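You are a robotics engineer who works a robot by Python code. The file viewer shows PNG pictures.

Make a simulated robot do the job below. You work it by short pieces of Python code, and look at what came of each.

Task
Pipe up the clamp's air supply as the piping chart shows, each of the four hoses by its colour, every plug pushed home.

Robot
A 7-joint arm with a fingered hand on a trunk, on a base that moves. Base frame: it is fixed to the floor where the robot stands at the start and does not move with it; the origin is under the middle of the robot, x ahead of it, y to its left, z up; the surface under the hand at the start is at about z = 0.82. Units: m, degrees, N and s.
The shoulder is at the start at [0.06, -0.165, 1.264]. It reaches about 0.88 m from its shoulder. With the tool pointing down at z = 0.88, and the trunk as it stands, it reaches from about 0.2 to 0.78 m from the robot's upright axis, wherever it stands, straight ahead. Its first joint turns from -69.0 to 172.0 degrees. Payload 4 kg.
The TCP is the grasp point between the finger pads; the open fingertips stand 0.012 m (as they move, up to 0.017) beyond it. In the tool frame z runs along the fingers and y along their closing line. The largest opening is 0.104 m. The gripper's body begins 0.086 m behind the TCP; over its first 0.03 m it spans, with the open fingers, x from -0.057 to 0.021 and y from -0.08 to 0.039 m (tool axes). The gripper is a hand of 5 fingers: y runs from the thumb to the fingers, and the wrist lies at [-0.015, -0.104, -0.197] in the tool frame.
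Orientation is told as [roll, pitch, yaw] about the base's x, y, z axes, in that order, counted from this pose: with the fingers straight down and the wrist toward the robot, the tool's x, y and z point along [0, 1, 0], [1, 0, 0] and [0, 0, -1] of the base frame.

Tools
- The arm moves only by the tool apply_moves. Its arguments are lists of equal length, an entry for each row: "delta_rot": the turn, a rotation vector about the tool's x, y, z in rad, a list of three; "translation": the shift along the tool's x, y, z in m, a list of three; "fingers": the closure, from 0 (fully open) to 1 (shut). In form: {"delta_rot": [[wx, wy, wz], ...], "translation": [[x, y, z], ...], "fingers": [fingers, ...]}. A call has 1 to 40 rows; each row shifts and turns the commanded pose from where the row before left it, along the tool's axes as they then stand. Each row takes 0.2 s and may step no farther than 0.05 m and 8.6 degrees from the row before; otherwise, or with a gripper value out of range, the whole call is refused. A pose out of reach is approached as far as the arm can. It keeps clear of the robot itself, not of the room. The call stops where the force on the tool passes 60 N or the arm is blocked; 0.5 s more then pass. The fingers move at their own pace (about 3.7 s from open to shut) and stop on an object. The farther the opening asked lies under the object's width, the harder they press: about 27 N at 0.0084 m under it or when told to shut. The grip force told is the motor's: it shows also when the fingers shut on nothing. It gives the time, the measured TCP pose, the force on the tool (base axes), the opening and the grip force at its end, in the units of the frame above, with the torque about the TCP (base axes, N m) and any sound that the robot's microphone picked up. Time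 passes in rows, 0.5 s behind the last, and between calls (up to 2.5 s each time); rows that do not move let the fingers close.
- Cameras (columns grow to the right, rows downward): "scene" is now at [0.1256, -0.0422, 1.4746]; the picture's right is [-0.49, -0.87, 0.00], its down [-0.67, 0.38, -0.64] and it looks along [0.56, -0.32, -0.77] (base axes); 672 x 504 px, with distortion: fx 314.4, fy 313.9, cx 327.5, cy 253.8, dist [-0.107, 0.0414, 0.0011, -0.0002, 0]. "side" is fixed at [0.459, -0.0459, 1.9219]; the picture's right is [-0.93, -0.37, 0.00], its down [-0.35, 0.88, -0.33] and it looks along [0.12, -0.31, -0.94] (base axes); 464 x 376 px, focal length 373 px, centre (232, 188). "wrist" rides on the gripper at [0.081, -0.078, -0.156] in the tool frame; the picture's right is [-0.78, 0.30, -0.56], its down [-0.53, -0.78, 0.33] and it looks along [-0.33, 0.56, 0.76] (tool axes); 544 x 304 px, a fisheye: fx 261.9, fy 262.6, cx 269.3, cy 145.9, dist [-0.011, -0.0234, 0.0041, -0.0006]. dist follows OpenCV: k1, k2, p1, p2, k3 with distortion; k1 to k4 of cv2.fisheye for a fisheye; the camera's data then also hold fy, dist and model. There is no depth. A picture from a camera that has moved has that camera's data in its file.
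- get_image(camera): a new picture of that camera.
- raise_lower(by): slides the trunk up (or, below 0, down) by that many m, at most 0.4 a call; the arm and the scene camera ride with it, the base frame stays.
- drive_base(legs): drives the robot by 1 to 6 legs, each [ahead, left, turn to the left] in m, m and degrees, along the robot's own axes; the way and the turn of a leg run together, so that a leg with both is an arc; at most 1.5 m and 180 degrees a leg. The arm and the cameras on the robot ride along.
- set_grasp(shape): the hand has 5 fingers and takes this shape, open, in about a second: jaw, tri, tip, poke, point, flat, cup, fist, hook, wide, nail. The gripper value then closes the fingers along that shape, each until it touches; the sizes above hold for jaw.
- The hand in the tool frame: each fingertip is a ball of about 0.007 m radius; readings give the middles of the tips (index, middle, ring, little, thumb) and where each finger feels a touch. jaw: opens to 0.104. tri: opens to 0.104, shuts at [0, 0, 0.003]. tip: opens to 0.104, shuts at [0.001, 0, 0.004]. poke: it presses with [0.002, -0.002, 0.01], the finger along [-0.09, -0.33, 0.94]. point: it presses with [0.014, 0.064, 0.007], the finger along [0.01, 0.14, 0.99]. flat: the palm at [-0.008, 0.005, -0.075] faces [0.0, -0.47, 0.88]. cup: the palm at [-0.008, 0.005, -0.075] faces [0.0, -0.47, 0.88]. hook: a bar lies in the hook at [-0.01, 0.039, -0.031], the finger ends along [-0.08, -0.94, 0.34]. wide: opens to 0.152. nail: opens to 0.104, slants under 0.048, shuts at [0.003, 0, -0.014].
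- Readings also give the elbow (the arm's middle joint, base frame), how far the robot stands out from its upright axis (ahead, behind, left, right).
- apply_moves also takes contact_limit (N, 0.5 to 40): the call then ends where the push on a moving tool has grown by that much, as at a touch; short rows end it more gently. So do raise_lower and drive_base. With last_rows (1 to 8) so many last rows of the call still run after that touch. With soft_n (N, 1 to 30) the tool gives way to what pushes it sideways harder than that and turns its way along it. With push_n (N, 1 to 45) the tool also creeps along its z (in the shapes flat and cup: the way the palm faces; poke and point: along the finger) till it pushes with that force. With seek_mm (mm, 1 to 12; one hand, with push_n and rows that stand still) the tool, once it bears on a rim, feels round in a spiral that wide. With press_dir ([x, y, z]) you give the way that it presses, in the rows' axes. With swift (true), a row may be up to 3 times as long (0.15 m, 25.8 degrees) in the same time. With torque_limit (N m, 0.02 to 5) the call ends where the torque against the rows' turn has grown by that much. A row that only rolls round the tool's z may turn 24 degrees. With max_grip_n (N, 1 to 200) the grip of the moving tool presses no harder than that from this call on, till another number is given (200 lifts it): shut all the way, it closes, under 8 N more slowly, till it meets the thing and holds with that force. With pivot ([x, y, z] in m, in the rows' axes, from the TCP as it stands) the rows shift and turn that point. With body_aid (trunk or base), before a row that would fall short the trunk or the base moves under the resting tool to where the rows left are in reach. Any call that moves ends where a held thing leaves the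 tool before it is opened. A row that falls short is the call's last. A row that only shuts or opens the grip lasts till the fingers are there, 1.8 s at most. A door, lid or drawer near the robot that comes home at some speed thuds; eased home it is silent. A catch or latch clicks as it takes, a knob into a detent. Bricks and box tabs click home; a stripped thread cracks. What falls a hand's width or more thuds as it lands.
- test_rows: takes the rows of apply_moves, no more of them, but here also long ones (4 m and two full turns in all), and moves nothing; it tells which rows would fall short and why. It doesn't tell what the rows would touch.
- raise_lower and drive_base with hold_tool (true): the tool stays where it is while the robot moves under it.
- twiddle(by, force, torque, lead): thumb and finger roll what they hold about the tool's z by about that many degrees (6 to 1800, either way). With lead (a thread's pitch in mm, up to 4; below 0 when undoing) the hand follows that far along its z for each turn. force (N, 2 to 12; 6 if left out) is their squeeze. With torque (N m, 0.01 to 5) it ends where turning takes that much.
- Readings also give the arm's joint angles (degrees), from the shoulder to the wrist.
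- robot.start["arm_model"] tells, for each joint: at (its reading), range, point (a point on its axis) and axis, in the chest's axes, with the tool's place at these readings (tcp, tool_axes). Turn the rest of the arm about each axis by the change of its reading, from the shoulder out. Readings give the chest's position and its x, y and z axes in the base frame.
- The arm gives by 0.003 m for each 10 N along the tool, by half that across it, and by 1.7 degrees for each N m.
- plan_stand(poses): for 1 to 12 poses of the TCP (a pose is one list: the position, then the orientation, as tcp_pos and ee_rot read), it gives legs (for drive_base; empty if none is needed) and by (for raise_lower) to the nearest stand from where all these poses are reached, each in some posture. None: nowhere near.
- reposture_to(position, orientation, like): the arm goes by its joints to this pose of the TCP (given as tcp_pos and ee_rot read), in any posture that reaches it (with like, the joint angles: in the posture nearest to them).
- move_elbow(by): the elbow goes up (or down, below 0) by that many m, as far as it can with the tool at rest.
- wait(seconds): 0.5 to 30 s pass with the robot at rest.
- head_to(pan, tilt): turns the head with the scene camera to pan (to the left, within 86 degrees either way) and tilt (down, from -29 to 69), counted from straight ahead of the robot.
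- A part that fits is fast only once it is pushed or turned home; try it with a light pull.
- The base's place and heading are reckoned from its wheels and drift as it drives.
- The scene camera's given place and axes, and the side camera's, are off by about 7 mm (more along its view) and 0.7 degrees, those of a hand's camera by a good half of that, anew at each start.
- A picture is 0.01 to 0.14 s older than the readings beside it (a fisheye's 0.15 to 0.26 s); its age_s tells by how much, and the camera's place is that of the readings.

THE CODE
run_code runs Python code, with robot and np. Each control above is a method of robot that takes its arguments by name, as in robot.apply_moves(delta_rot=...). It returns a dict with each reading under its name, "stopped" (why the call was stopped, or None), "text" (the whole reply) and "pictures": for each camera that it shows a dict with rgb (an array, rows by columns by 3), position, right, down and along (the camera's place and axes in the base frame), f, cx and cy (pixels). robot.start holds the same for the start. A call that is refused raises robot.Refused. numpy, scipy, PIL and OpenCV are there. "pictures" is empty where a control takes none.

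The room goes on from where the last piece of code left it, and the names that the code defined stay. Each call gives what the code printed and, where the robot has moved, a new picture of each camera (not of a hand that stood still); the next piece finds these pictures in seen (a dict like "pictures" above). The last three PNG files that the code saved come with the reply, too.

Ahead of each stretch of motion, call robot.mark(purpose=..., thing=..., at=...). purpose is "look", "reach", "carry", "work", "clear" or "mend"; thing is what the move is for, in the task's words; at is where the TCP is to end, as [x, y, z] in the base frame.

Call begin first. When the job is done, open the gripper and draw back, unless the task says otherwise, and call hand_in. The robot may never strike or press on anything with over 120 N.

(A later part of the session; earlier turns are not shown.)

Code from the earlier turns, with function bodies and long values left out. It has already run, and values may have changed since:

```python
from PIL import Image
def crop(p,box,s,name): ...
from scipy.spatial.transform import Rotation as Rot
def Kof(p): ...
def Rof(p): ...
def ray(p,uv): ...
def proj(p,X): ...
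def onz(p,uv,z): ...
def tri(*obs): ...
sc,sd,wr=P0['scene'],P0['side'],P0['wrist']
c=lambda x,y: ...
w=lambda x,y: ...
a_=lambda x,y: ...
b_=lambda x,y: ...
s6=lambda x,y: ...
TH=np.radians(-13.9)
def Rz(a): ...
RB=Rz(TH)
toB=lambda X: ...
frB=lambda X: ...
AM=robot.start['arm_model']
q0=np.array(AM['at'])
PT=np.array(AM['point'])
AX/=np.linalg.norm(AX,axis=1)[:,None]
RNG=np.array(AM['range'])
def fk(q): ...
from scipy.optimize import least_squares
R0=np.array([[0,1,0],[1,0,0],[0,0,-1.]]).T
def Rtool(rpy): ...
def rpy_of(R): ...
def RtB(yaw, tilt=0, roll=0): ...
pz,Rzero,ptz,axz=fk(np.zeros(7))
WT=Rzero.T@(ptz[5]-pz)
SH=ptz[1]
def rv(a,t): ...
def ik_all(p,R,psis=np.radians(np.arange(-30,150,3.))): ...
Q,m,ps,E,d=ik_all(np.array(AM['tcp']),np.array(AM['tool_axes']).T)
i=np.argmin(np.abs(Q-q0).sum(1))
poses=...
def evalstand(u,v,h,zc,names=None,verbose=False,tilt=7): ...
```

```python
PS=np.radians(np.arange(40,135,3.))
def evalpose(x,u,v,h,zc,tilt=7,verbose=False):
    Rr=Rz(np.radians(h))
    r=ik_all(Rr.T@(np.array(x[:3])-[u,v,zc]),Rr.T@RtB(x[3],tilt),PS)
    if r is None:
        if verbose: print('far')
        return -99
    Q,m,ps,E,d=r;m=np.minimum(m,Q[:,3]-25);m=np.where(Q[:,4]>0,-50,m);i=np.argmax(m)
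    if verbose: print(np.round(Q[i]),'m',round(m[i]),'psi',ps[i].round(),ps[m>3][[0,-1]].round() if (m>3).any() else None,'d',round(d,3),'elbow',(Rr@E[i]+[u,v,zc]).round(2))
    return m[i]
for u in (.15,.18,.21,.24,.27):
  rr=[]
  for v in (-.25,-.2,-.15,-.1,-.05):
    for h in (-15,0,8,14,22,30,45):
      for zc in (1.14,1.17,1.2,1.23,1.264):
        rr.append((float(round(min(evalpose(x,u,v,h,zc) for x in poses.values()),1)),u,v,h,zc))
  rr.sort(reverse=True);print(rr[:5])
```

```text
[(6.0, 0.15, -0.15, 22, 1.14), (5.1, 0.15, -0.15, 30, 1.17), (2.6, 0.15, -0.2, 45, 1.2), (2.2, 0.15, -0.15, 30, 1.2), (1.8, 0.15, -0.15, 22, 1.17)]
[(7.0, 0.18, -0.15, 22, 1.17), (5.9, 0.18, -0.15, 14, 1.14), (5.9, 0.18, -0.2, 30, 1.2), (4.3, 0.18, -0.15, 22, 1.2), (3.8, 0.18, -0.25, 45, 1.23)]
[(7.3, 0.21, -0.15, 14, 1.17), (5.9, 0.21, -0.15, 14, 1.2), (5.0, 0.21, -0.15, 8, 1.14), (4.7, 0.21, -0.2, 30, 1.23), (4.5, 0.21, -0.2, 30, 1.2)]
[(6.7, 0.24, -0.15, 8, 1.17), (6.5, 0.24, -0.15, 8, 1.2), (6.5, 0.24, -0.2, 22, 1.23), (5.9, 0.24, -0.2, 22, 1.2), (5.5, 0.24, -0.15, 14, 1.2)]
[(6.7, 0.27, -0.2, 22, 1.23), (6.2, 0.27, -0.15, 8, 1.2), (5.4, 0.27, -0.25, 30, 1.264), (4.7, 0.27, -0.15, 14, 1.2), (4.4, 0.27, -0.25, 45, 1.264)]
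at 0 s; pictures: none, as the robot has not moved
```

```python
for s in [(.21,-.13,13.9,1.2),(.21,-.13,13.9,1.264),(.21,-.08,13.9,1.264),(.19,-.08,13.9,1.22)]:
    print(s)
    for n,x in poses.items():
        print(n,end=' ');evalpose(x,*s,verbose=True)
def pose_list(x,tilt=7):
    return [float(t) for t in frB(x[:3])]+[float(t) for t in rpy_of(RB@RtB(x[3],tilt))]
print(robot.plan_stand(poses=[pose_list(poses[n]) for n in ['wL','yL','rL','bL','wR','yR','rR','bR','OUT','P','IN']]))
print(robot.plan_stand(poses=[pose_list(poses[n]) for n in ['wL','wR','OUT','P']]))
```

```text
(0.21, -0.13, 13.9, 1.2)
wL [  71.   -5. -113.  106. -145.   97.  -44.] m 18 psi 88.0 [ 67. 121.] d 0.429 elbow [ 0.6  -0.15  1.09]
yL [  70.   -6. -104.   84. -146.   85.  -63.] m 17 psi 85.0 [ 67. 127.] d 0.519 elbow [ 0.59 -0.14  1.08]
rL [  96.   33. -142.  129. -160.   69.  -39.] m 4 psi 124.0 [109. 124.] d 0.323 elbow [ 0.63 -0.38  1.21]
bL [  92.   28. -142.  135. -161.   79.  -32.] m 3 psi 121.0 [121. 121.] d 0.291 elbow [ 0.64 -0.34  1.2 ]
wR [ 27.  88. -64. 116. -88.  89.  43.] m 26 psi 112.0 [ 88. 115.] d 0.384 elbow [ 0.41 -0.6   1.18]
yR [  84.   67. -117.   99.  -76.   88.   44.] m 27 psi 112.0 [ 82. 124.] d 0.461 elbow [ 0.52 -0.54  1.17]
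rR [  71.   73. -110.   46.  -82.   93.  -12.] m 21 psi 124.0 [ 76. 133.] d 0.623 elbow [ 0.49 -0.56  1.16]
bR [-46.  85.  14.  74. -94.  94.  -2.] m 20 psi 115.0 [ 88. 118.] d 0.551 elbow [ 0.38 -0.61  1.17]
OUT [  82.   -7. -114.   45.  -99.  100.  -20.] m 15 psi 109.0 [ 76. 133.] d 0.626 elbow [ 0.61 -0.14  1.15]
P [  90.   11. -123.   71.  -95.   93.  -12.] m 22 psi 118.0 [ 85. 133.] d 0.559 elbow [ 0.64 -0.24  1.19]
C [  91.   32. -122.   87. -105.   92.  -14.] m 23 psi 115.0 [ 85. 133.] d 0.505 elbow [ 0.63 -0.36  1.2 ]
UP [  90.   48. -120.   94. -115.   91.  -21.] m 24 psi 112.0 [ 76. 130.] d 0.481 elbow [ 0.6  -0.45  1.19]
IN [  81.   73. -109.   88. -127.   80.  -46.] m 35 psi 109.0 [ 64. 124.] d 0.504 elbow [ 0.49 -0.56  1.18]
(0.21, -0.13, 13.9, 1.264)
wL [  68.   -8. -121.   98. -149.   90.  -40.] m 15 psi 91.0 [ 73. 118.] d 0.462 elbow [ 0.59 -0.14  1.13]
yL [  66.   -9. -111.   75. -149.   78.  -60.] m 14 psi 88.0 [ 70. 121.] d 0.547 elbow [ 0.58 -0.13  1.12]
rL [  89.   27. -147.  120. -166.   67.  -31.] m -2 psi 130.0 None d 0.366 elbow [ 0.64 -0.34  1.24]
bL [  86.   21. -148.  125. -166.   76.  -24.] m -2 psi 127.0 None d 0.338 elbow [ 0.64 -0.31  1.22]
wR [  63.   81. -112.  108.  -89.   78.   42.] m 35 psi 121.0 [ 79. 127.] d 0.421 elbow [ 0.44 -0.58  1.23]
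yR [  73.   62. -114.   91.  -78.   83.   41.] m 32 psi 115.0 [ 76. 133.] d 0.492 elbow [ 0.54 -0.52  1.2 ]
rR [  28.   52.   -3.   31. -155.  106.  -27.] m 6 psi 52.0 [ 49. 133.] d 0.646 elbow [ 0.48 -0.51  1.09]
bR [  54.   83. -104.   65.  -82.   80.   -4.] m 35 psi 133.0 [ 70. 133.] d 0.578 elbow [ 0.43 -0.59  1.23]
OUT [  60.  -12.  -68.   32. -155.  106.  -33.] m 7 psi 55.0 [ 49. 133.] d 0.646 elbow [ 0.56 -0.12  1.11]
P [  81.    9. -122.   64. -101.   90.  -13.] m 25 psi 115.0 [ 67. 133.] d 0.582 elbow [ 0.64 -0.23  1.2 ]
C [  81.   30. -119.   81. -112.   89.  -14.] m 26 psi 112.0 [ 70. 133.] d 0.53 elbow [ 0.63 -0.35  1.21]
UP [  80.   45. -117.   87. -119.   87.  -20.] m 28 psi 112.0 [ 61. 133.] d 0.508 elbow [ 0.6  -0.44  1.21]
IN [  74.   68. -110.   81. -128.   72.  -42.] m 36 psi 115.0 [ 67. 133.] d 0.529 elbow [ 0.51 -0.54  1.22]
(0.21, -0.08, 13.9, 1.264)
wL [  75.   -6. -130.  107. -146.   87.  -29.] m 17 psi 103.0 [ 79. 127.] d 0.424 elbow [ 0.6  -0.1   1.17]
yL [  73.   -4. -120.   86. -145.   76.  -50.] m 19 psi 100.0 [ 76. 133.] d 0.508 elbow [ 0.61 -0.11  1.16]
rL [  90.   36. -151.  122. -173.   64.  -33.] m -9 psi 133.0 None d 0.353 elbow [ 0.62 -0.34  1.25]
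bL [  87.   30. -153.  129. -175.   75.  -25.] m -11 psi 133.0 None d 0.323 elbow [ 0.63 -0.31  1.23]
wR [  58.   85. -106.  103.  -89.   78.   33.] m 37 psi 124.0 [ 82. 127.] d 0.441 elbow [ 0.42 -0.54  1.23]
yR [  73.   66. -115.   88.  -79.   83.   35.] m 32 psi 118.0 [ 79. 133.] d 0.502 elbow [ 0.52 -0.49  1.21]
rR far
bR [ 11.  78. -46.  52. -96.  88. -14.] m 27 psi 118.0 [ 52. 133.] d 0.612 elbow [ 0.41 -0.54  1.18]
OUT [  78.   -2. -119.   50. -100.   93.  -17.] m 21 psi 112.0 [ 55. 133.] d 0.616 elbow [ 0.62 -0.12  1.18]
P [  82.   17. -122.   72. -104.   89.  -12.] m 25 psi 115.0 [ 70. 133.] d 0.559 elbow [ 0.64 -0.23  1.21]
C [  81.   37. -118.   84. -115.   88.  -17.] m 27 psi 112.0 [ 64. 133.] d 0.517 elbow [ 0.62 -0.34  1.21]
UP [  79.   51. -115.   88. -123.   85.  -25.] m 30 psi 112.0 [ 64. 133.] d 0.505 elbow [ 0.58 -0.42  1.21]
IN [  69.   71. -105.   76. -128.   68.  -49.] m 36 psi 115.0 [ 67. 133.] d 0.546 elbow [ 0.5  -0.5   1.21]
(0.19, -0.08, 13.9, 1.22)
wL [  80.   -2. -124.  112. -143.   89.  -34.] m 21 psi 103.0 [ 73. 133.] d 0.403 elbow [ 0.6  -0.12  1.15]
yL [  78.   -1. -116.   90. -141.   77.  -54.] m 22 psi 100.0 [ 70. 133.] d 0.496 elbow [ 0.6  -0.12  1.14]
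rL [  82.   52. -129.  126. -166.   65.  -58.] m -2 psi 112.0 None d 0.336 elbow [ 0.56 -0.42  1.18]
bL [  94.   35. -151.  133. -170.   72.  -32.] m -6 psi 130.0 None d 0.301 elbow [ 0.61 -0.34  1.22]
wR [  74.   88. -115.  106.  -88.   86.   33.] m 29 psi 118.0 [ 88. 118.] d 0.43 elbow [ 0.39 -0.55  1.2 ]
yR [  80.   68. -117.   89.  -77.   89.   34.] m 26 psi 115.0 [ 85. 130.] d 0.498 elbow [ 0.5  -0.49  1.19]
rR far
bR [  62.   83. -107.   54.  -82.   86.  -14.] m 29 psi 130.0 [ 70. 133.] d 0.606 elbow [ 0.42 -0.54  1.19]
OUT [  84.   -2. -123.   50.  -93.   93.  -20.] m 21 psi 118.0 [ 70. 133.] d 0.616 elbow [ 0.6  -0.12  1.18]
P [  88.   17. -123.   72.  -99.   90.  -16.] m 24 psi 118.0 [ 79. 133.] d 0.558 elbow [ 0.62 -0.23  1.2 ]
C [  88.   37. -122.   84. -110.   89.  -20.] m 25 psi 115.0 [ 73. 133.] d 0.516 elbow [ 0.6  -0.34  1.2 ]
UP [  86.   52. -117.   88. -119.   87.  -28.] m 28 psi 112.0 [ 61. 130.] d 0.504 elbow [ 0.56 -0.42  1.19]
IN [  77.   71. -107.   76. -126.   72.  -53.] m 38 psi 112.0 [ 64. 130.] d 0.545 elbow [ 0.48 -0.5   1.19]
{'stopped': None, 'text': 'legs: [[0.3, -0.225, 0.0]]\nby: 0.0', 'legs': [[0.3, -0.225, 0.0]], 'by': 0.0, 'pictures': {}}
{'stopped': None, 'text': 'legs: [[0.225, 0.0, 0.0]]\nby: -0.1', 'legs': [[0.225, 0.0, 0.0]], 'by': -0.1, 'pictures': {}}
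at 0 s; pictures: scene, wrist, side
```

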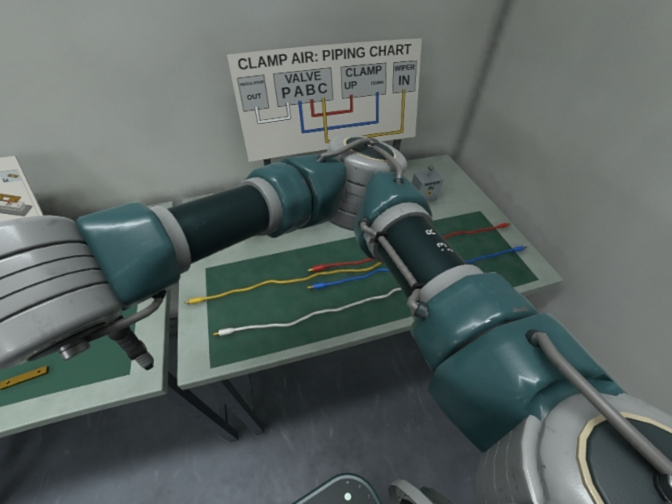

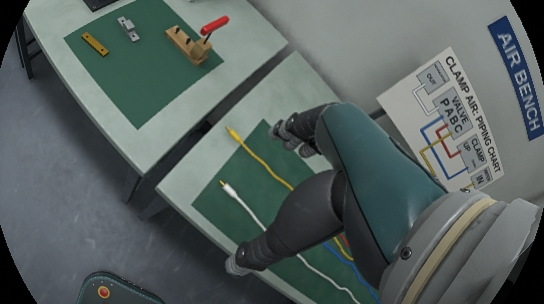

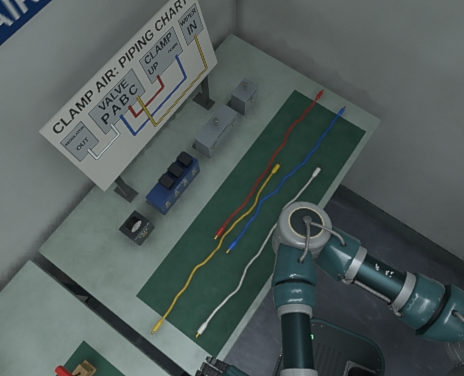

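```python
poses.update({'A':(.79,-.131,.836,-90),'B':(.79,-.175,.836,-90),'DOWN':(.79,-.427,.836,-90),'yL2':(.63,.02,.807,0)})
N1=['rL','bL','A','B','C','UP','DOWN','IN','rR','bR','yR','yL2']
for u in (.17,.2,.23):
  rr=[]
  for v in (-.33,-.3,-.27,-.24,-.21,-.18):
    for h in (0,13.9,25):
      for zc in (1.2,1.264):
        rr.append((float(round(min(evalpose(poses[n],u,v,h,zc) for n in N1),1)),u,v,h,zc))
  rr.sort(reverse=True);print(rr[:6])
for n in N1+['wL','wR','P','OUT']:
    print(n,end=' ');evalpose(poses[n],.22,-.26,13.9,1.264,verbose=True)
print(onz(sd,(347,361),.3),onz(sd,(315,319),.3),onz(sd,(384,355),.3), frB([.22,-.26,0]))
```

```text
[(17.1, 0.17, -0.24, 13.9, 1.2), (14.4, 0.17, -0.21, 13.9, 1.2), (12.6, 0.17, -0.27, 25, 1.264), (11.5, 0.17, -0.3, 25, 1.2), (11.2, 0.17, -0.18, 13.9, 1.2), (10.5, 0.17, -0.27, 25, 1.2)]
[(17.1, 0.2, -0.24, 13.9, 1.2), (16.7, 0.2, -0.27, 13.9, 1.2), (14.9, 0.2, -0.3, 25, 1.264), (14.0, 0.2, -0.21, 13.9, 1.2), (13.7, 0.2, -0.18, 0, 1.2), (12.0, 0.2, -0.27, 25, 1.264)]
[(16.7, 0.23, -0.33, 25, 1.264), (16.2, 0.23, -0.27, 13.9, 1.2), (14.1, 0.23, -0.3, 13.9, 1.2), (14.0, 0.23, -0.3, 25, 1.264), (13.5, 0.23, -0.27, 13.9, 1.264), (13.4, 0.23, -0.24, 13.9, 1.2)]
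rL [  82.   11. -133.  108. -151.   72.  -37.] m 13 psi 115.0 [ 91. 130.] d 0.42 elbow [ 0.65 -0.37  1.21]
bL [  81.    5. -134.  112. -151.   80.  -31.] m 13 psi 112.0 [ 91. 127.] d 0.401 elbow [ 0.64 -0.34  1.2 ]
A [  75.   -5. -114.   46. -104.   96.  -18.] m 18 psi 106.0 [ 52. 133.] d 0.624 elbow [ 0.62 -0.28  1.17]
B [  81.    2. -122.   58.  -98.   91.  -13.] m 24 psi 115.0 [ 67. 133.] d 0.598 elbow [ 0.64 -0.32  1.2 ]
C [  82.    9. -122.   66. -100.   90.  -11.] m 25 psi 115.0 [ 70. 133.] d 0.575 elbow [ 0.65 -0.36  1.21]
UP [  83.   26. -122.   81. -108.   88.  -11.] m 25 psi 115.0 [ 73. 133.] d 0.53 elbow [ 0.65 -0.46  1.22]
DOWN [  81.   42. -118.   88. -118.   88.  -17.] m 27 psi 112.0 [ 64. 133.] d 0.502 elbow [ 0.62 -0.55  1.21]
IN [  78.   57. -114.   90. -125.   83.  -27.] m 32 psi 112.0 [ 67. 130.] d 0.496 elbow [ 0.57 -0.62  1.21]
rR [  69.   71. -112.   68.  -80.   86.   11.] m 29 psi 124.0 [ 79. 133.] d 0.569 elbow [ 0.5  -0.68  1.21]
bR [ 52.  84. -97.  90. -87.  82.  21.] m 33 psi 124.0 [ 82. 130.] d 0.495 elbow [ 0.43 -0.72  1.23]
yR [  71.   48. -110.   93.  -76.   82.   58.] m 33 psi 106.0 [ 67. 133.] d 0.482 elbow [ 0.59 -0.58  1.18]
yL2 [  73.   -5. -119.   85. -144.   75.  -51.] m 18 psi 100.0 [ 73. 133.] d 0.513 elbow [ 0.61 -0.28  1.16]
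wL [  50.  -22. -102.   68. -163.   90.  -64.] m 1 psi 64.0 None d 0.569 elbow [ 0.5  -0.21  1.06]
wR [ 44.  67. -87. 115. -93.  85.  63.] m 29 psi 100.0 [ 70. 127.] d 0.39 elbow [ 0.49 -0.67  1.16]
P [  59.  -16.  -63.   28. -160.  106.  -34.] m 3 psi 49.0 [ 49. 133.] d 0.65 elbow [ 0.56 -0.23  1.11]
OUT far
[-0.0219 -0.0709  0.3   ] [ 0.1434 -0.174   0.3   ] [-0.1527 -0.1467  0.3   ] [ 0.1511 -0.3052  0.    ]
at 0 s; pictures: none, as the robot has not moved
```

```python
LOG=[]
def show(r,full=False):
    global last
    last=r;LOG.append({k:v for k,v in r.items() if k!='pictures'})
    if full: print(r['text']);return
    Rb=RB.T@Rtool(r['ee_rot'])
    print('t',r['clock'],'stopped',r['stopped'],'| B pos',toB(r['tcp_pos']),'rpyB',rpy_of(Rb).round(1),'| F_B',toB(r['contact_force']).round(1),'T',r['wrist_torque'],'| w',r['grip_width'],'gf',r['gripper_force'])
    print('   q',r['joint angles'],'elbowB',toB(r['elbow']).round(3),'chest',r['chest position'])
    std=set(robot.start.keys())
    for k in r:
        if k not in std: print('  ',k,':',r[k])
robot.mark(purpose='reach',thing='red hose, left plug',at=[0.548,-0.173,1.062])
r=robot.drive_base(legs=[[0.134,-0.25,0]]);show(r)
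if not r['stopped']:
    r=robot.raise_lower(by=-0.06);show(r)
    r=robot.head_to(pan=-18,tilt=56)
    r=robot.set_grasp(shape='tri');show(r,True)
```

```text
t 2.5 stopped None | B pos [ 0.5754 -0.0393  1.1219] rpyB [ 0.2  0.1 13.8] | F_B [-0.2  0.4  0.1] T [0.0, 0.01, 0.03] | w 0.1034 gf 0.1
   q [83.7, 14.9, -73.5, 125.1, -124.9, 114.3, -83.8] elbowB [ 0.63  -0.346  1.233] chest [0.1374, -0.2543, 1.2652]
t 3.9 stopped None | B pos [ 0.5738 -0.0394  1.0637] rpyB [ 0.1  0.1 13.8] | F_B [-0.1  0.2 -0.1] T [0.02, -0.01, -0.01] | w 0.1034 gf 0.1
   q [83.7, 14.8, -73.3, 125.0, -124.8, 114.5, -83.8] elbowB [ 0.627 -0.346  1.172] chest [0.1377, -0.2531, 1.2031]
clock: 5.9
tcp_pos: [0.5474, -0.1763, 1.0632]
ee_rot: [0.1, 0.1, -0.1]
contact_force: [0.0, -0.3, -0.1]
wrist_torque: [0.01, 0.02, 0.02]
grip_width: 0.1023
gripper_force: 0.1
shape: tri
fingertips: [[0.0076, 0.0584, 0.0034], [-0.0097, 0.059, 0.0035], [-0.0251, -0.008, -0.05], [-0.0368, -0.0079, -0.0559], [0.0003, -0.0593, 0.002]]
joint angles: [83.7, 14.8, -73.4, 125.1, -124.9, 114.5, -83.8]
elbow: [0.527, -0.4873, 1.171]
trunk travel left (down, up): [-0.699, 0.211]
robot x, y, heading: [0.1349, -0.2514, -0.2]
stands out: [0.49, 0.24, 0.24, 0.306]
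chest position: [0.1376, -0.2531, 1.2032]
chest axes: [[1.0, -0.0016, -0.0025], [0.0016, 1.0, 0.0012], [0.0025, -0.0012, 1.0]]
head pan, tilt: [-17.9, 55.9]
at 6 s; pictures: scene, wrist, side
```

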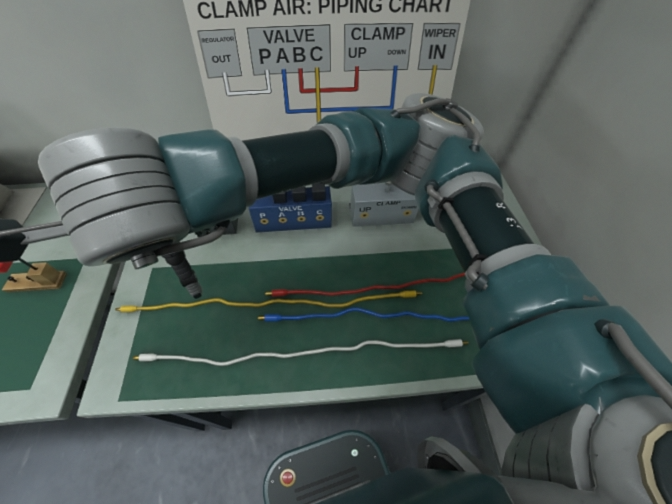

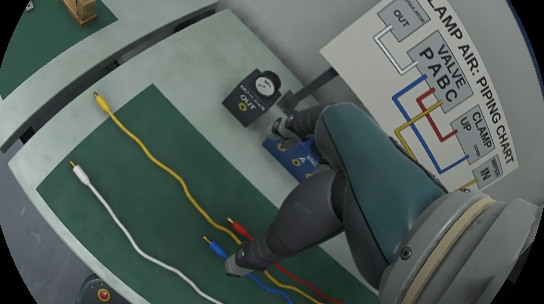

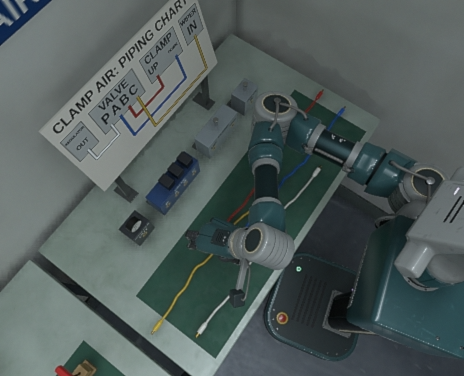

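```python
from PIL import ImageDraw
def grab(cam,n=4):
    ps=[robot.get_image(camera=cam)['pictures'][cam] for _ in range(n)]
    p=dict(ps[-1]);p['rgb']=np.mean([q['rgb'] for q in ps],0).round().astype(np.uint8)
    p['tcp']=np.array(last['tcp_pos']);p['Rt']=Rtool(last['ee_rot']);p['cam']=cam;p['tips']=np.array(last['fingertips'])
    return p
def zoom(p,box,s,name,marks=None,step=10,gain=1.0):
    im=Image.fromarray(np.clip(p['rgb']*float(gain),0,255).astype(np.uint8)).crop(box);im=im.resize((int(im.width*s),int(im.height*s)),Image.BICUBIC);d=ImageDraw.Draw(im)
    for x in range(-(-box[0]//step)*step,box[2],step):
        X=(x-box[0]+.5)*s;d.line([X,0,X,8],fill='yellow');d.text((X-8,9),str(x),fill='yellow')
    for y in range(-(-box[1]//step)*step,box[3],step):
        Y=(y-box[1]+.5)*s;d.line([0,Y,8,Y],fill='yellow');d.text((10,Y-5),str(y),fill='yellow')
    for m in ([] if marks is None else np.array(marks).reshape(-1,2)):
        X=(m[0]-box[0]+.5)*s;Y=(m[1]-box[1]+.5)*s;d.line([X-4,Y,X+4,Y],fill='magenta');d.line([X,Y-4,X,Y+4],fill='magenta')
    if name: im.save(name)
    return im
S1=grab('scene');W1=grab('wrist');D1=grab('side')
zoom(S1,(235,180,425,335),6,'a.png');zoom(W1,(190,60,330,270),6,'b.png',gain=1.3);zoom(W1,(20,70,170,200),7,'c.png',gain=1.3)
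print(robot.get_image(camera='side').keys())
```

```text
dict_keys(['stopped', 'text', 'taken', 'pictures'])
at 6 s; pictures: a.png, b.png, c.png
```

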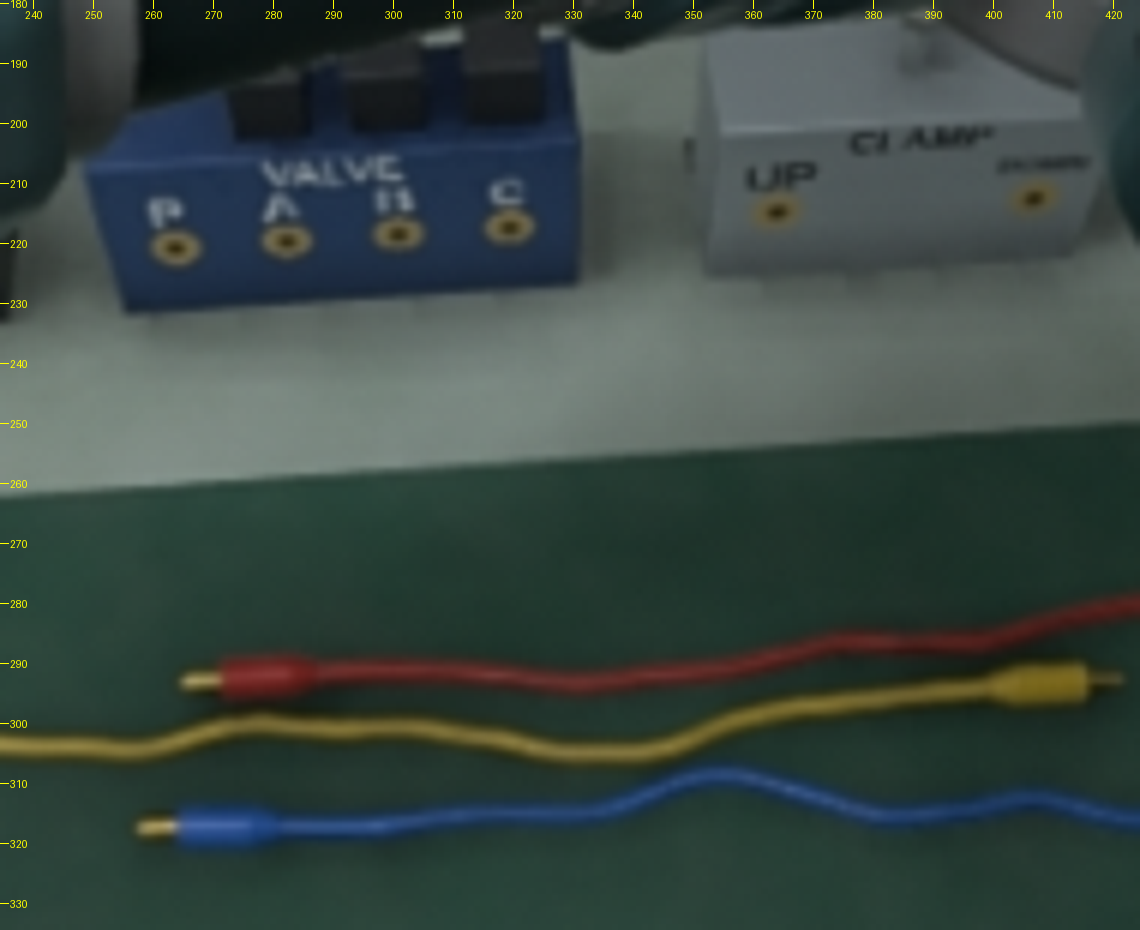

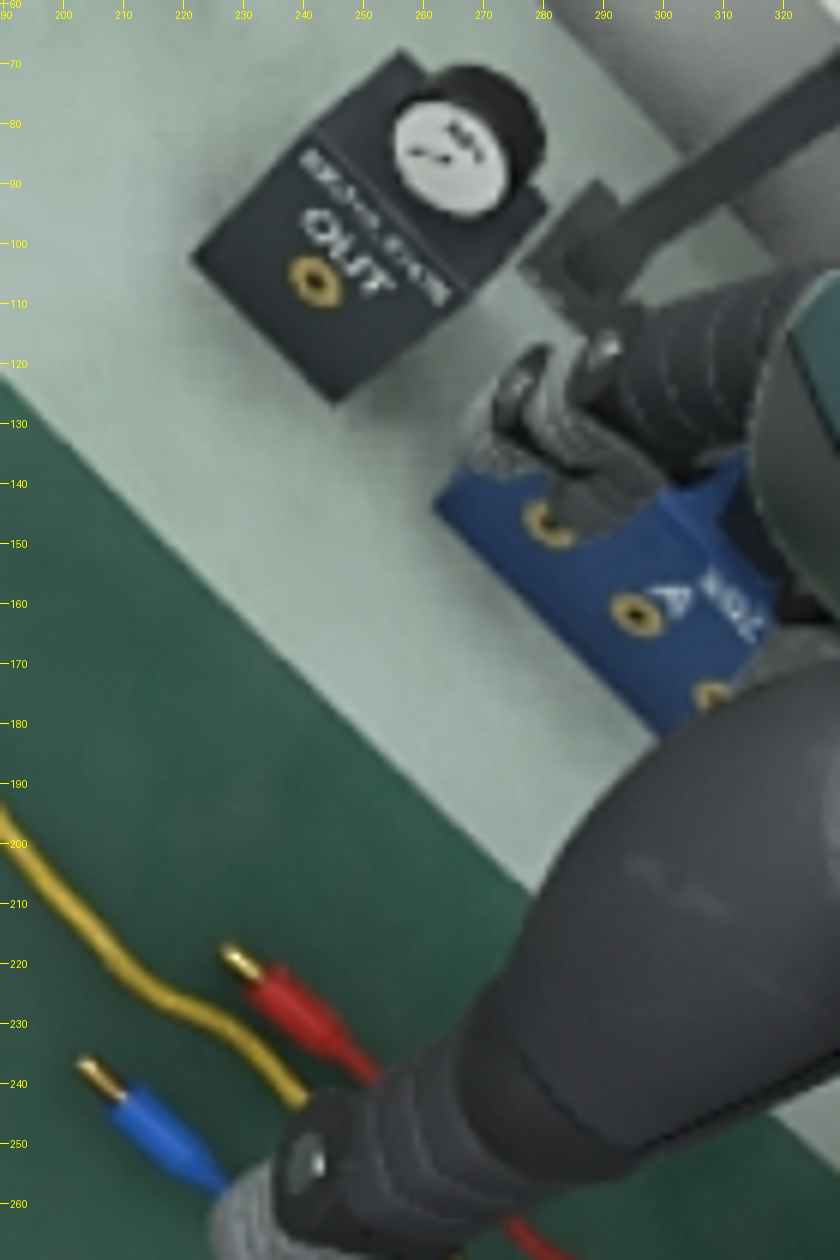

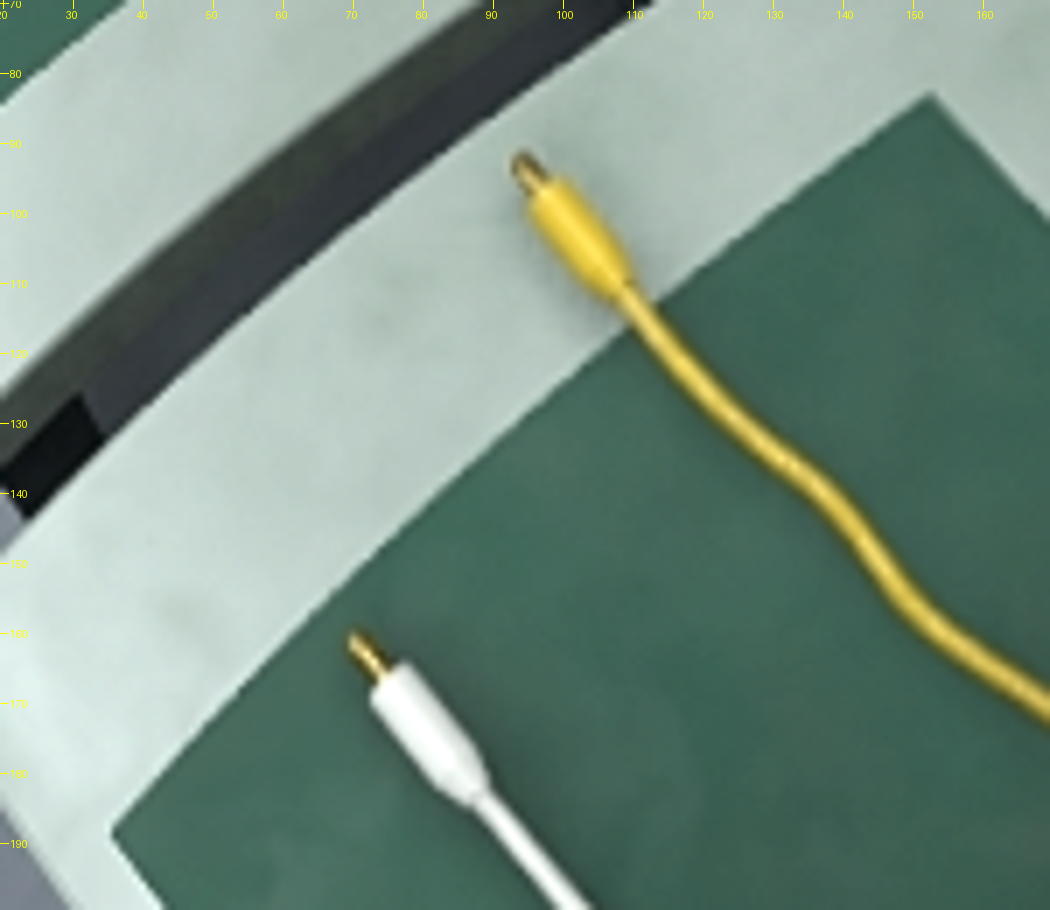

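```python
for p,cm in((sc,'scene'),(sd,'side'),(wr,'wrist')): p['cam']=cm;p['stand']=0
for p in (S1,W1,D1):p['stand']=1
def Z(box,s): return lambda x,y:(box[0]+x/s-.5,box[1]+y/s-.5)
OBS=[]
def add(p,f,sig=.5,**kw):
    for n,xy in kw.items(): OBS.append((p,n,np.array(f(*xy) if f else xy,float),sig))
add(sc,a_,yLt=(75,314),wLt=(217,471),matFL=(178,143),matNL=(201,641),rLt=(690,151),bLt=(686,238),rLs=(716,146),bLs=(716,233),wLs=(245,465))
add(sc,b_,matFR=(400,355),matNR=(693,698),IN=(148,265),rRt=(552,421),bRt=(636,537))
add(sd,c,yLt=(88,1055),wLt=(267,1068),matFL=(25,903),matFR=(660,79),matNR=(944,244),rRt=(772,80),bRt=(862,146),yRt=(602,372),wRt=(765,385))
add(sd,s6,rLt=(690,1076),bLt=(761,1157),OUT=(268,1047),P=(407,866),A=(459,802),B=(512,738),C=(563,675),UP=(682,526),DOWN=(796,386),IN=(910,243),regBL=(240,1115),valBL=(388,930),valBR=(600,665),clBL=(657,587))
add(wr,w,yLt=(230,233),wLt=(200,503),matFL=(415,192),matNL=(57,624),wLs=(222,529))
add(S1,Z((235,180),6),P=(176,248),A=(287,241),B=(398.5,234),C=(510,227),UP=(777,211.5),DOWN=(1034,198),rLt=(181,682),bLt=(137,828),rLs=(221,680),bLs=(177,827),yRt=(1124,679),valBL=(124,314),valBR=(580,284),clBL=(706,277))
add(W1,Z((190,60),6),OUT=(315,280.5),A=(637,614),rLt=(225,948),bLt=(82,1059),rLs=(260,981),bLs=(122,1101),regBL=(190,257),valBL=(431,505))
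add(W1,Z((20,70),7),yLt=(518,154),wLt=(353,633),wLs=(387,681),matFL=(931,91),matNL=(110,833))
add(S1,None,sig=1,matFL=(151,266),matNL=(118,401),wRt=(468,343))
CAL={'scene':np.zeros(6),'side':np.zeros(6),'wrist':np.zeros(6),'stand':{0:np.zeros(3),1:np.zeros(3),2:np.zeros(3)}}
STAND=1
def cor(p,cal=None):
    cal=cal or CAL;x=cal[p['cam']];R=Rof(p);pos=p['position']+R@x[:3];R=R@Rot.from_rotvec(x[3:]).as_matrix()
    s=0 if p['cam']=='side' else p.get('stand',STAND)
    d=cal['stand'][s];c0=np.array([.135,-.25,0]);Rd=Rz(d[2]);pos=Rd@(pos-c0)+c0+[d[0],d[1],0];R=Rd@R
    q=dict(p);q.update(position=pos,right=R[:,0],down=R[:,1],along=R[:,2]);return q
PTS={};EXTRA=[]
PORTS=['OUT','P','A','B','C','UP','DOWN','IN']
def BA(verbose=True):
    global CAL
    names=sorted({o[1] for o in OBS if sum(k[1]==o[1] for k in OBS)>1})
    X0=[PTS[n] if n in PTS else tri(*[(cor(o[0]),o[2]) for o in OBS if o[1]==n])[0] for n in names]
    pics={}
    for o in OBS:
        if o[1] in names: pics.setdefault(id(o[0]),(o[0],[]))[1].append(o)
    free=[s for s in (0,1,2) if s!=STAND]
    def unpack(x): return {'scene':x[:6],'side':x[6:12],'wrist':x[12:18],'stand':{STAND:np.zeros(3),free[0]:x[18:21],free[1]:x[21:24]}},dict(zip(names,x[24:].reshape(-1,3)))
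    def f(x,rep=False):
        cal,X=unpack(x);r=[]
        for p,os_ in pics.values():
            e=proj(cor(p,cal),[X[o[1]] for o in os_]).reshape(-1,2)-[o[2] for o in os_]
            r.append((e/np.array([o[3] for o in os_])[:,None]).ravel())
            if rep: print(p['cam'],'rms',np.sqrt((e**2).mean()).round(2),[(o[1],ee.round(1)) for o,ee in zip(os_,e) if np.abs(ee).max()>.9])
        a=np.radians(.5)
        r+=[x[:6]/[.005,.005,.008,a,a,a],x[6:12]/[.005,.005,.008,a,a,a],x[12:18]/[.003,.003,.004,a*.6,a*.6,a*.6],x[18:24]/([.004,.004,.006]*2)]
        zt=np.array([X[n][2] for n in ['matFL','matNL','matFR','matNR','regBL','valBL','valBR','clBL']]);r.append((zt-zt.mean())/.001)
        zp=np.array([X[n][2] for n in names if n[0] in 'ywrb' and n[1] in 'LR' and len(n)==3]);r.append((zp-zt.mean()-.007)/.001)
        Pp=toB([X[n] for n in PORTS]);r.append((Pp[:,2]-Pp[:,2].mean())/.0005);r.append((Pp[:,0]-np.polyval(np.polyfit(Pp[:,1],Pp[:,0],1),Pp[:,1]))/.0005)
        for g in EXTRA:
            e=np.ravel(g(cal,X));r.append(e)
            if rep:print('extra',e.round(1))
        return np.concatenate(r)
    x0=np.r_[CAL['scene'],CAL['side'],CAL['wrist'],CAL['stand'][free[0]],CAL['stand'][free[1]],np.ravel(X0)]
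    s=least_squares(f,x0,loss='soft_l1',f_scale=2,x_scale=.003,max_nfev=25)
    CAL,X=unpack(s.x);PTS.update(X)
    sg=np.sqrt(np.diag(np.linalg.inv(s.jac.T@s.jac)))[24:].reshape(-1,3)
    if verbose:
        f(s.x,True);print(CAL)
        for n,g in zip(names,sg):
            if verbose is True or n in verbose: print(n,toB(X[n]),(g*1000).round(1))
BA()
zoom(W1,(200,100,330,290),6,'a.png',marks=proj(cor(W1),W1['tcp']+W1['tips'][[0,1,4]]@W1['Rt'].T),gain=1.5)
```

```text
scene rms 0.22 []
side rms 0.27 [('yRt', array([ 0.4, -0.9]))]
wrist rms 0.16 []
scene rms 0.36 [('matFL', array([0.5, 1.5]))]
wrist rms 0.14 []
{'scene': array([-0.0002,  0.    ,  0.0123,  0.0087,  0.0027,  0.002 ]), 'side': array([-0.0026, -0.0023,  0.0029,  0.0039,  0.003 , -0.0007]), 'wrist': array([ 0.0003,  0.0007, -0.004 ,  0.0005,  0.0047, -0.0019]), 'stand': {1: array([0., 0., 0.]), 0: array([-0.0026, -0.0007, -0.0022]), 2: array([-0., -0., -0.])}}
A [ 0.808  -0.1391  0.8422] [4.5 3.6 5.9]
B [ 0.8081 -0.1821  0.8422] [4.5 3.8 5.9]
C [ 0.8084 -0.2252  0.8422] [4.4 4.  5.9]
DOWN [ 0.8093 -0.433   0.8421] [4.3 5.5 5.9]
IN [ 0.81   -0.5425  0.8422] [4.4 6.6 5.9]
OUT [0.807  0.014  0.8421] [4.9 3.3 5.9]
P [ 0.8078 -0.0964  0.8422] [4.7 3.5 5.9]
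UP [ 0.8089 -0.3297  0.8422] [4.3 4.7 5.9]
bLs [ 0.5808 -0.1008  0.8128] [3.2 3.1 6. ]
bLt [ 0.5823 -0.0859  0.8121] [3.3 3.  6. ]
bRt [ 0.544  -0.7295  0.8123] [3.8 7.5 6. ]
clBL [ 0.809  -0.3046  0.8053] [4.6 4.6 6.1]
matFL [0.722  0.1649 0.8052] [4.7 3.5 6.1]
matFR [ 0.7236 -0.6894  0.8055] [4.2 7.6 6.1]
matNL [0.438  0.1628 0.8055] [3.2 3.4 6. ]
matNR [ 0.4412 -0.6905  0.8053] [3.8 6.8 6. ]
rLs [ 0.635  -0.1138  0.8124] [3.5 3.2 6. ]
rLt [ 0.6352 -0.0995  0.8124] [3.5 3.1 6. ]
rRt [ 0.6406 -0.7421  0.8123] [4.  7.9 6.1]
regBL [0.8065 0.0482 0.8053] [5.  3.4 6.1]
valBL [ 0.8067 -0.0692  0.8053] [4.8 3.5 6. ]
valBR [ 0.8079 -0.2522  0.8053] [4.6 4.3 6. ]
wLs [0.5136 0.1372 0.8124] [3.4 3.3 6. ]
wLt [0.5143 0.1507 0.8125] [3.4 3.3 6. ]
wRt [ 0.4969 -0.4907  0.8123] [3.3 5.2 6.1]
yLt [0.619  0.2164 0.8123] [4.1 3.6 6. ]
yRt [ 0.6112 -0.4261  0.8123] [3.3 4.9 6.1]
at 6 s; pictures: a.png
```

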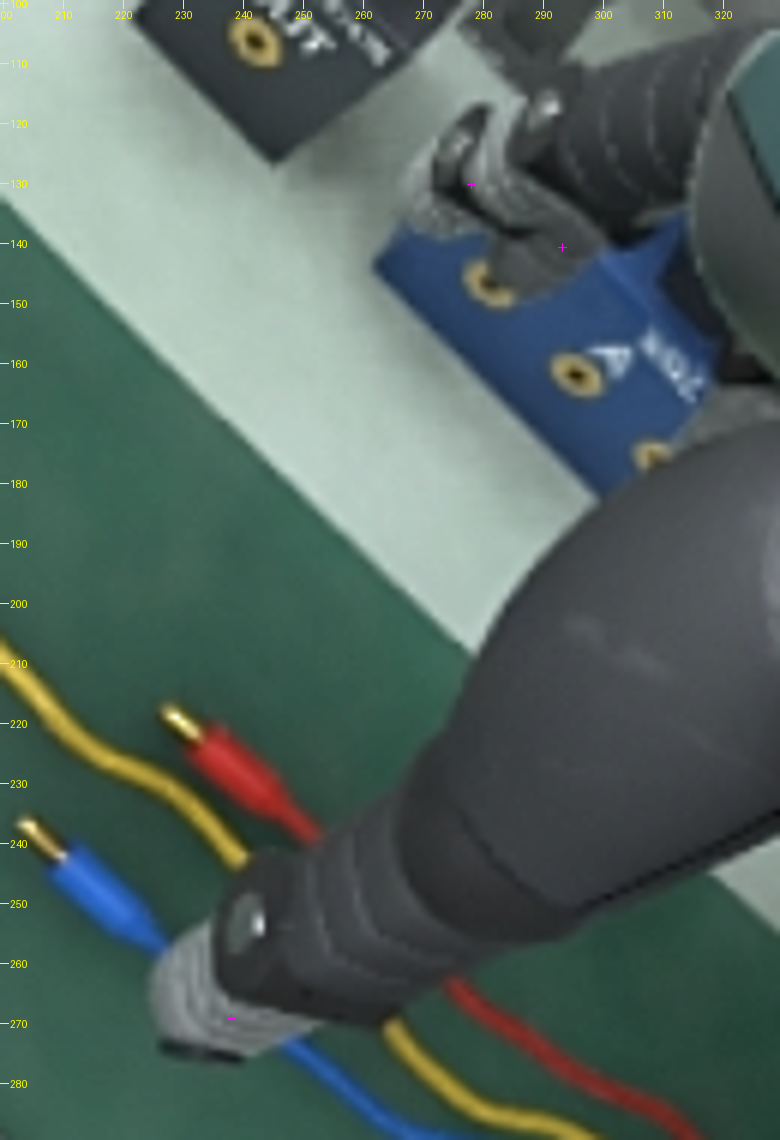

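```python
from scipy.interpolate import PchipInterpolator
def curB():
    return toB(last['tcp_pos']),RB.T@Rtool(last['ee_rot'])
def ytr(R,ref=-90):
    # inverse of RtB -> yaw, tilt, roll
    s=least_squares(lambda x:Rot.from_matrix(RtB(*x).T@R).as_rotvec(),[(rpy_of(R)[2]-ref+180)%360-180+ref,0,0]);return s.x
def cur6():
    p,R=curB();return np.r_[p,ytr(R)]
FING=0.0
def rows_from(P6,fing):
    dr=[];tr=[]
    for a,b in zip(P6[:-1],P6[1:]):
        Ra,Rb=RtB(*a[3:]),RtB(*b[3:]);tr.append((Ra.T@(b[:3]-a[:3])).tolist());dr.append(Rot.from_matrix(Ra.T@Rb).as_rotvec().tolist())
    f=[float(fing)]*len(tr) if np.isscalar(fing) else [float(x) for x in fing]
    return dict(delta_rot=dr,translation=tr,fingers=f)
def path(wps,v=.15,wv=32,nmin=2,start=None):
    W=np.array([cur6() if start is None else start]+[list(x)+[0]*(6-len(x)) for x in wps],float)
    cost=lambda D:np.hypot(np.linalg.norm(D[:,:3],axis=1)/v,np.linalg.norm(D[:,3:],axis=1)/wv)
    s=np.r_[0,np.cumsum(cost(np.diff(W,axis=0))+1e-6)];F=PchipInterpolator(s,W)(np.linspace(0,s[-1],400))
    S=np.r_[0,np.cumsum(cost(np.diff(F,axis=0))+1e-9)];n=max(nmin,int(np.ceil(S[-1]/.2))+(2 if S[-1]>.3 else 0))
    k=np.minimum(np.minimum(np.arange(n)+1,n-np.arange(n))/3,1);t=np.r_[0,np.cumsum(k)];t=t/t[-1]*S[-1]
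    return np.stack([np.interp(t,S,F[:,i]) for i in range(6)],1)
def go(wps,fing=None,v=.15,wv=32,nmin=2,test=False,start=None,**kw):
    global FING
    P6=path(wps,v,wv,nmin,start);f=FING if fing is None else fing
    rows=rows_from(P6,f)
    if test:
        t=robot.test_rows(**rows);print(len(P6)-1,'rows:',t['text']);return t
    FING=rows['fingers'][-1]
    r=robot.apply_moves(**rows,**kw);show(r);return r
def mark(purpose,thing,pB): robot.mark(purpose=purpose,thing=thing,at=[float(round(x,4)) for x in frB(np.array(pB[:3],float))])
z6=Z((235,180),6)
for xy in [(60,746),(130,750),(180,738),(220,726),(260,721),(300,725),(340,729),(400,727)]:
    print(toB(onz(cor(S1),z6(*xy),.8086)))
for xy in [(181,682),(221,680),(293,675),(318,673),(400,669)]:
    print('r',toB(onz(cor(S1),z6(*xy),.8122)))
tgt=[.638,-.088,.858,0,5]
go([tgt],fing=.79,nmin=14,test=True)
mark('reach','red hose, left plug',[.635,-.13,.817])
r=go([tgt],fing=.79,nmin=14);print(r['fingertips'])
```

```text
[ 0.6154 -0.058   0.8086]
[ 0.6123 -0.0822  0.8086]
[ 0.6157 -0.0993  0.8086]
[ 0.6193 -0.113   0.8086]
[ 0.6202 -0.1268  0.8086]
[ 0.6177 -0.1405  0.8086]
[ 0.6152 -0.1543  0.8086]
[ 0.6145 -0.1749  0.8086]
r [ 0.6354 -0.0996  0.8122]
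r [ 0.6352 -0.1135  0.8122]
r [ 0.6354 -0.1385  0.8122]
r [ 0.6355 -0.1472  0.8122]
r [ 0.6351 -0.1757  0.8122]
14 rows: every row is in reach
fingertips at the last pose, as now bent (base frame): [[0.657, -0.244, 0.855], [0.654, -0.26, 0.853], [0.584, -0.264, 0.906], [0.58, -0.276, 0.91], [0.541, -0.223, 0.855]]
t 9.8 stopped None | B pos [ 0.6374 -0.0874  0.8572] rpyB [5.  0.1 0.1] | F_B [-0.1 -0.  -0.3] T [-0.03, 0.0, 0.04] | w 0.0206 gf 0.0
   q [76.6, 27.0, -103.9, 118.6, -146.7, 88.5, -65.2] elbowB [ 0.616 -0.418  1.122] chest [0.1382, -0.2547, 1.1999]
   joints allow a turn about the tool's z of : [280.0, -90.0]
[[0.0096, 0.0178, 0.003], [-0.0092, 0.0186, 0.004], [-0.0252, -0.007, -0.0542], [-0.0353, -0.0086, -0.0622], [-0.0007, -0.0195, 0.0025]]
at 10 s; pictures: scene, wrist, side
```

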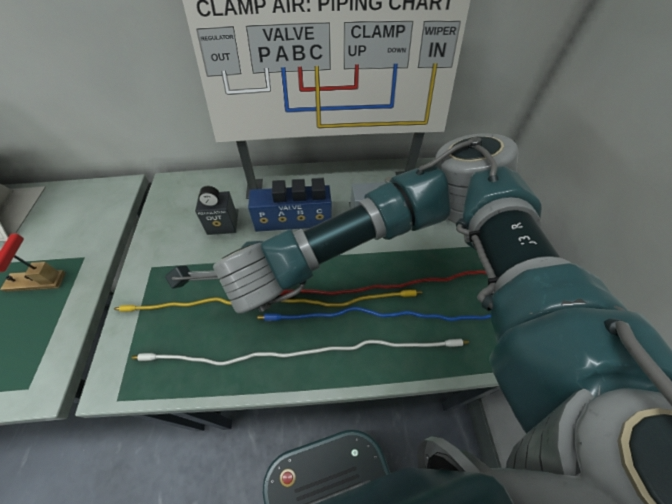

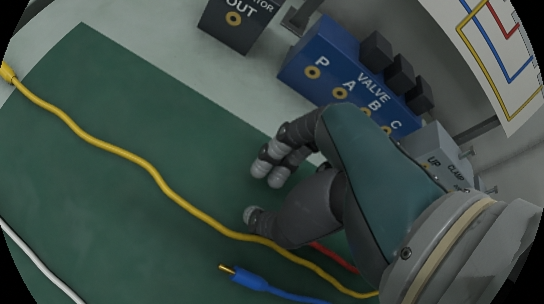

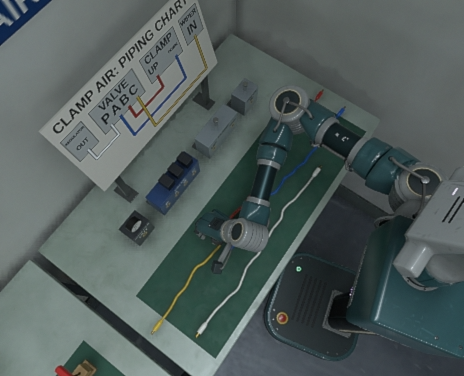

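```python
_grab=grab
def grab(cam,n=3):
    p=_grab(cam,n);p['stand']=STAND;return p
W2=grab('wrist');S2=grab('scene')
zoom(W2,(190,0,440,180),5,'a.png',gain=1.4,marks=proj(cor(W2),[PTS[n] for n in ['OUT','P','A','B','C','UP','valBL','regBL']]))
zoom(W2,(205,130,335,300),7,'b.png',gain=1.5,marks=proj(cor(W2),np.r_[W2['tcp']+W2['tips'][[0,1,4]]@W2['Rt'].T,[PTS[n] for n in ['rLt','rLs','bLt','bLs']]]))
im=Image.new('RGB',(1200,600));im.paste(zoom(W2,(50,0,110,60),10,None,gain=1.4),(0,0));im.paste(zoom(S2,(185,185,245,245),10,None,gain=1.4),(600,0));im.save('c.png')
```

```text
at 10 s; pictures: a.png, b.png, c.png
```

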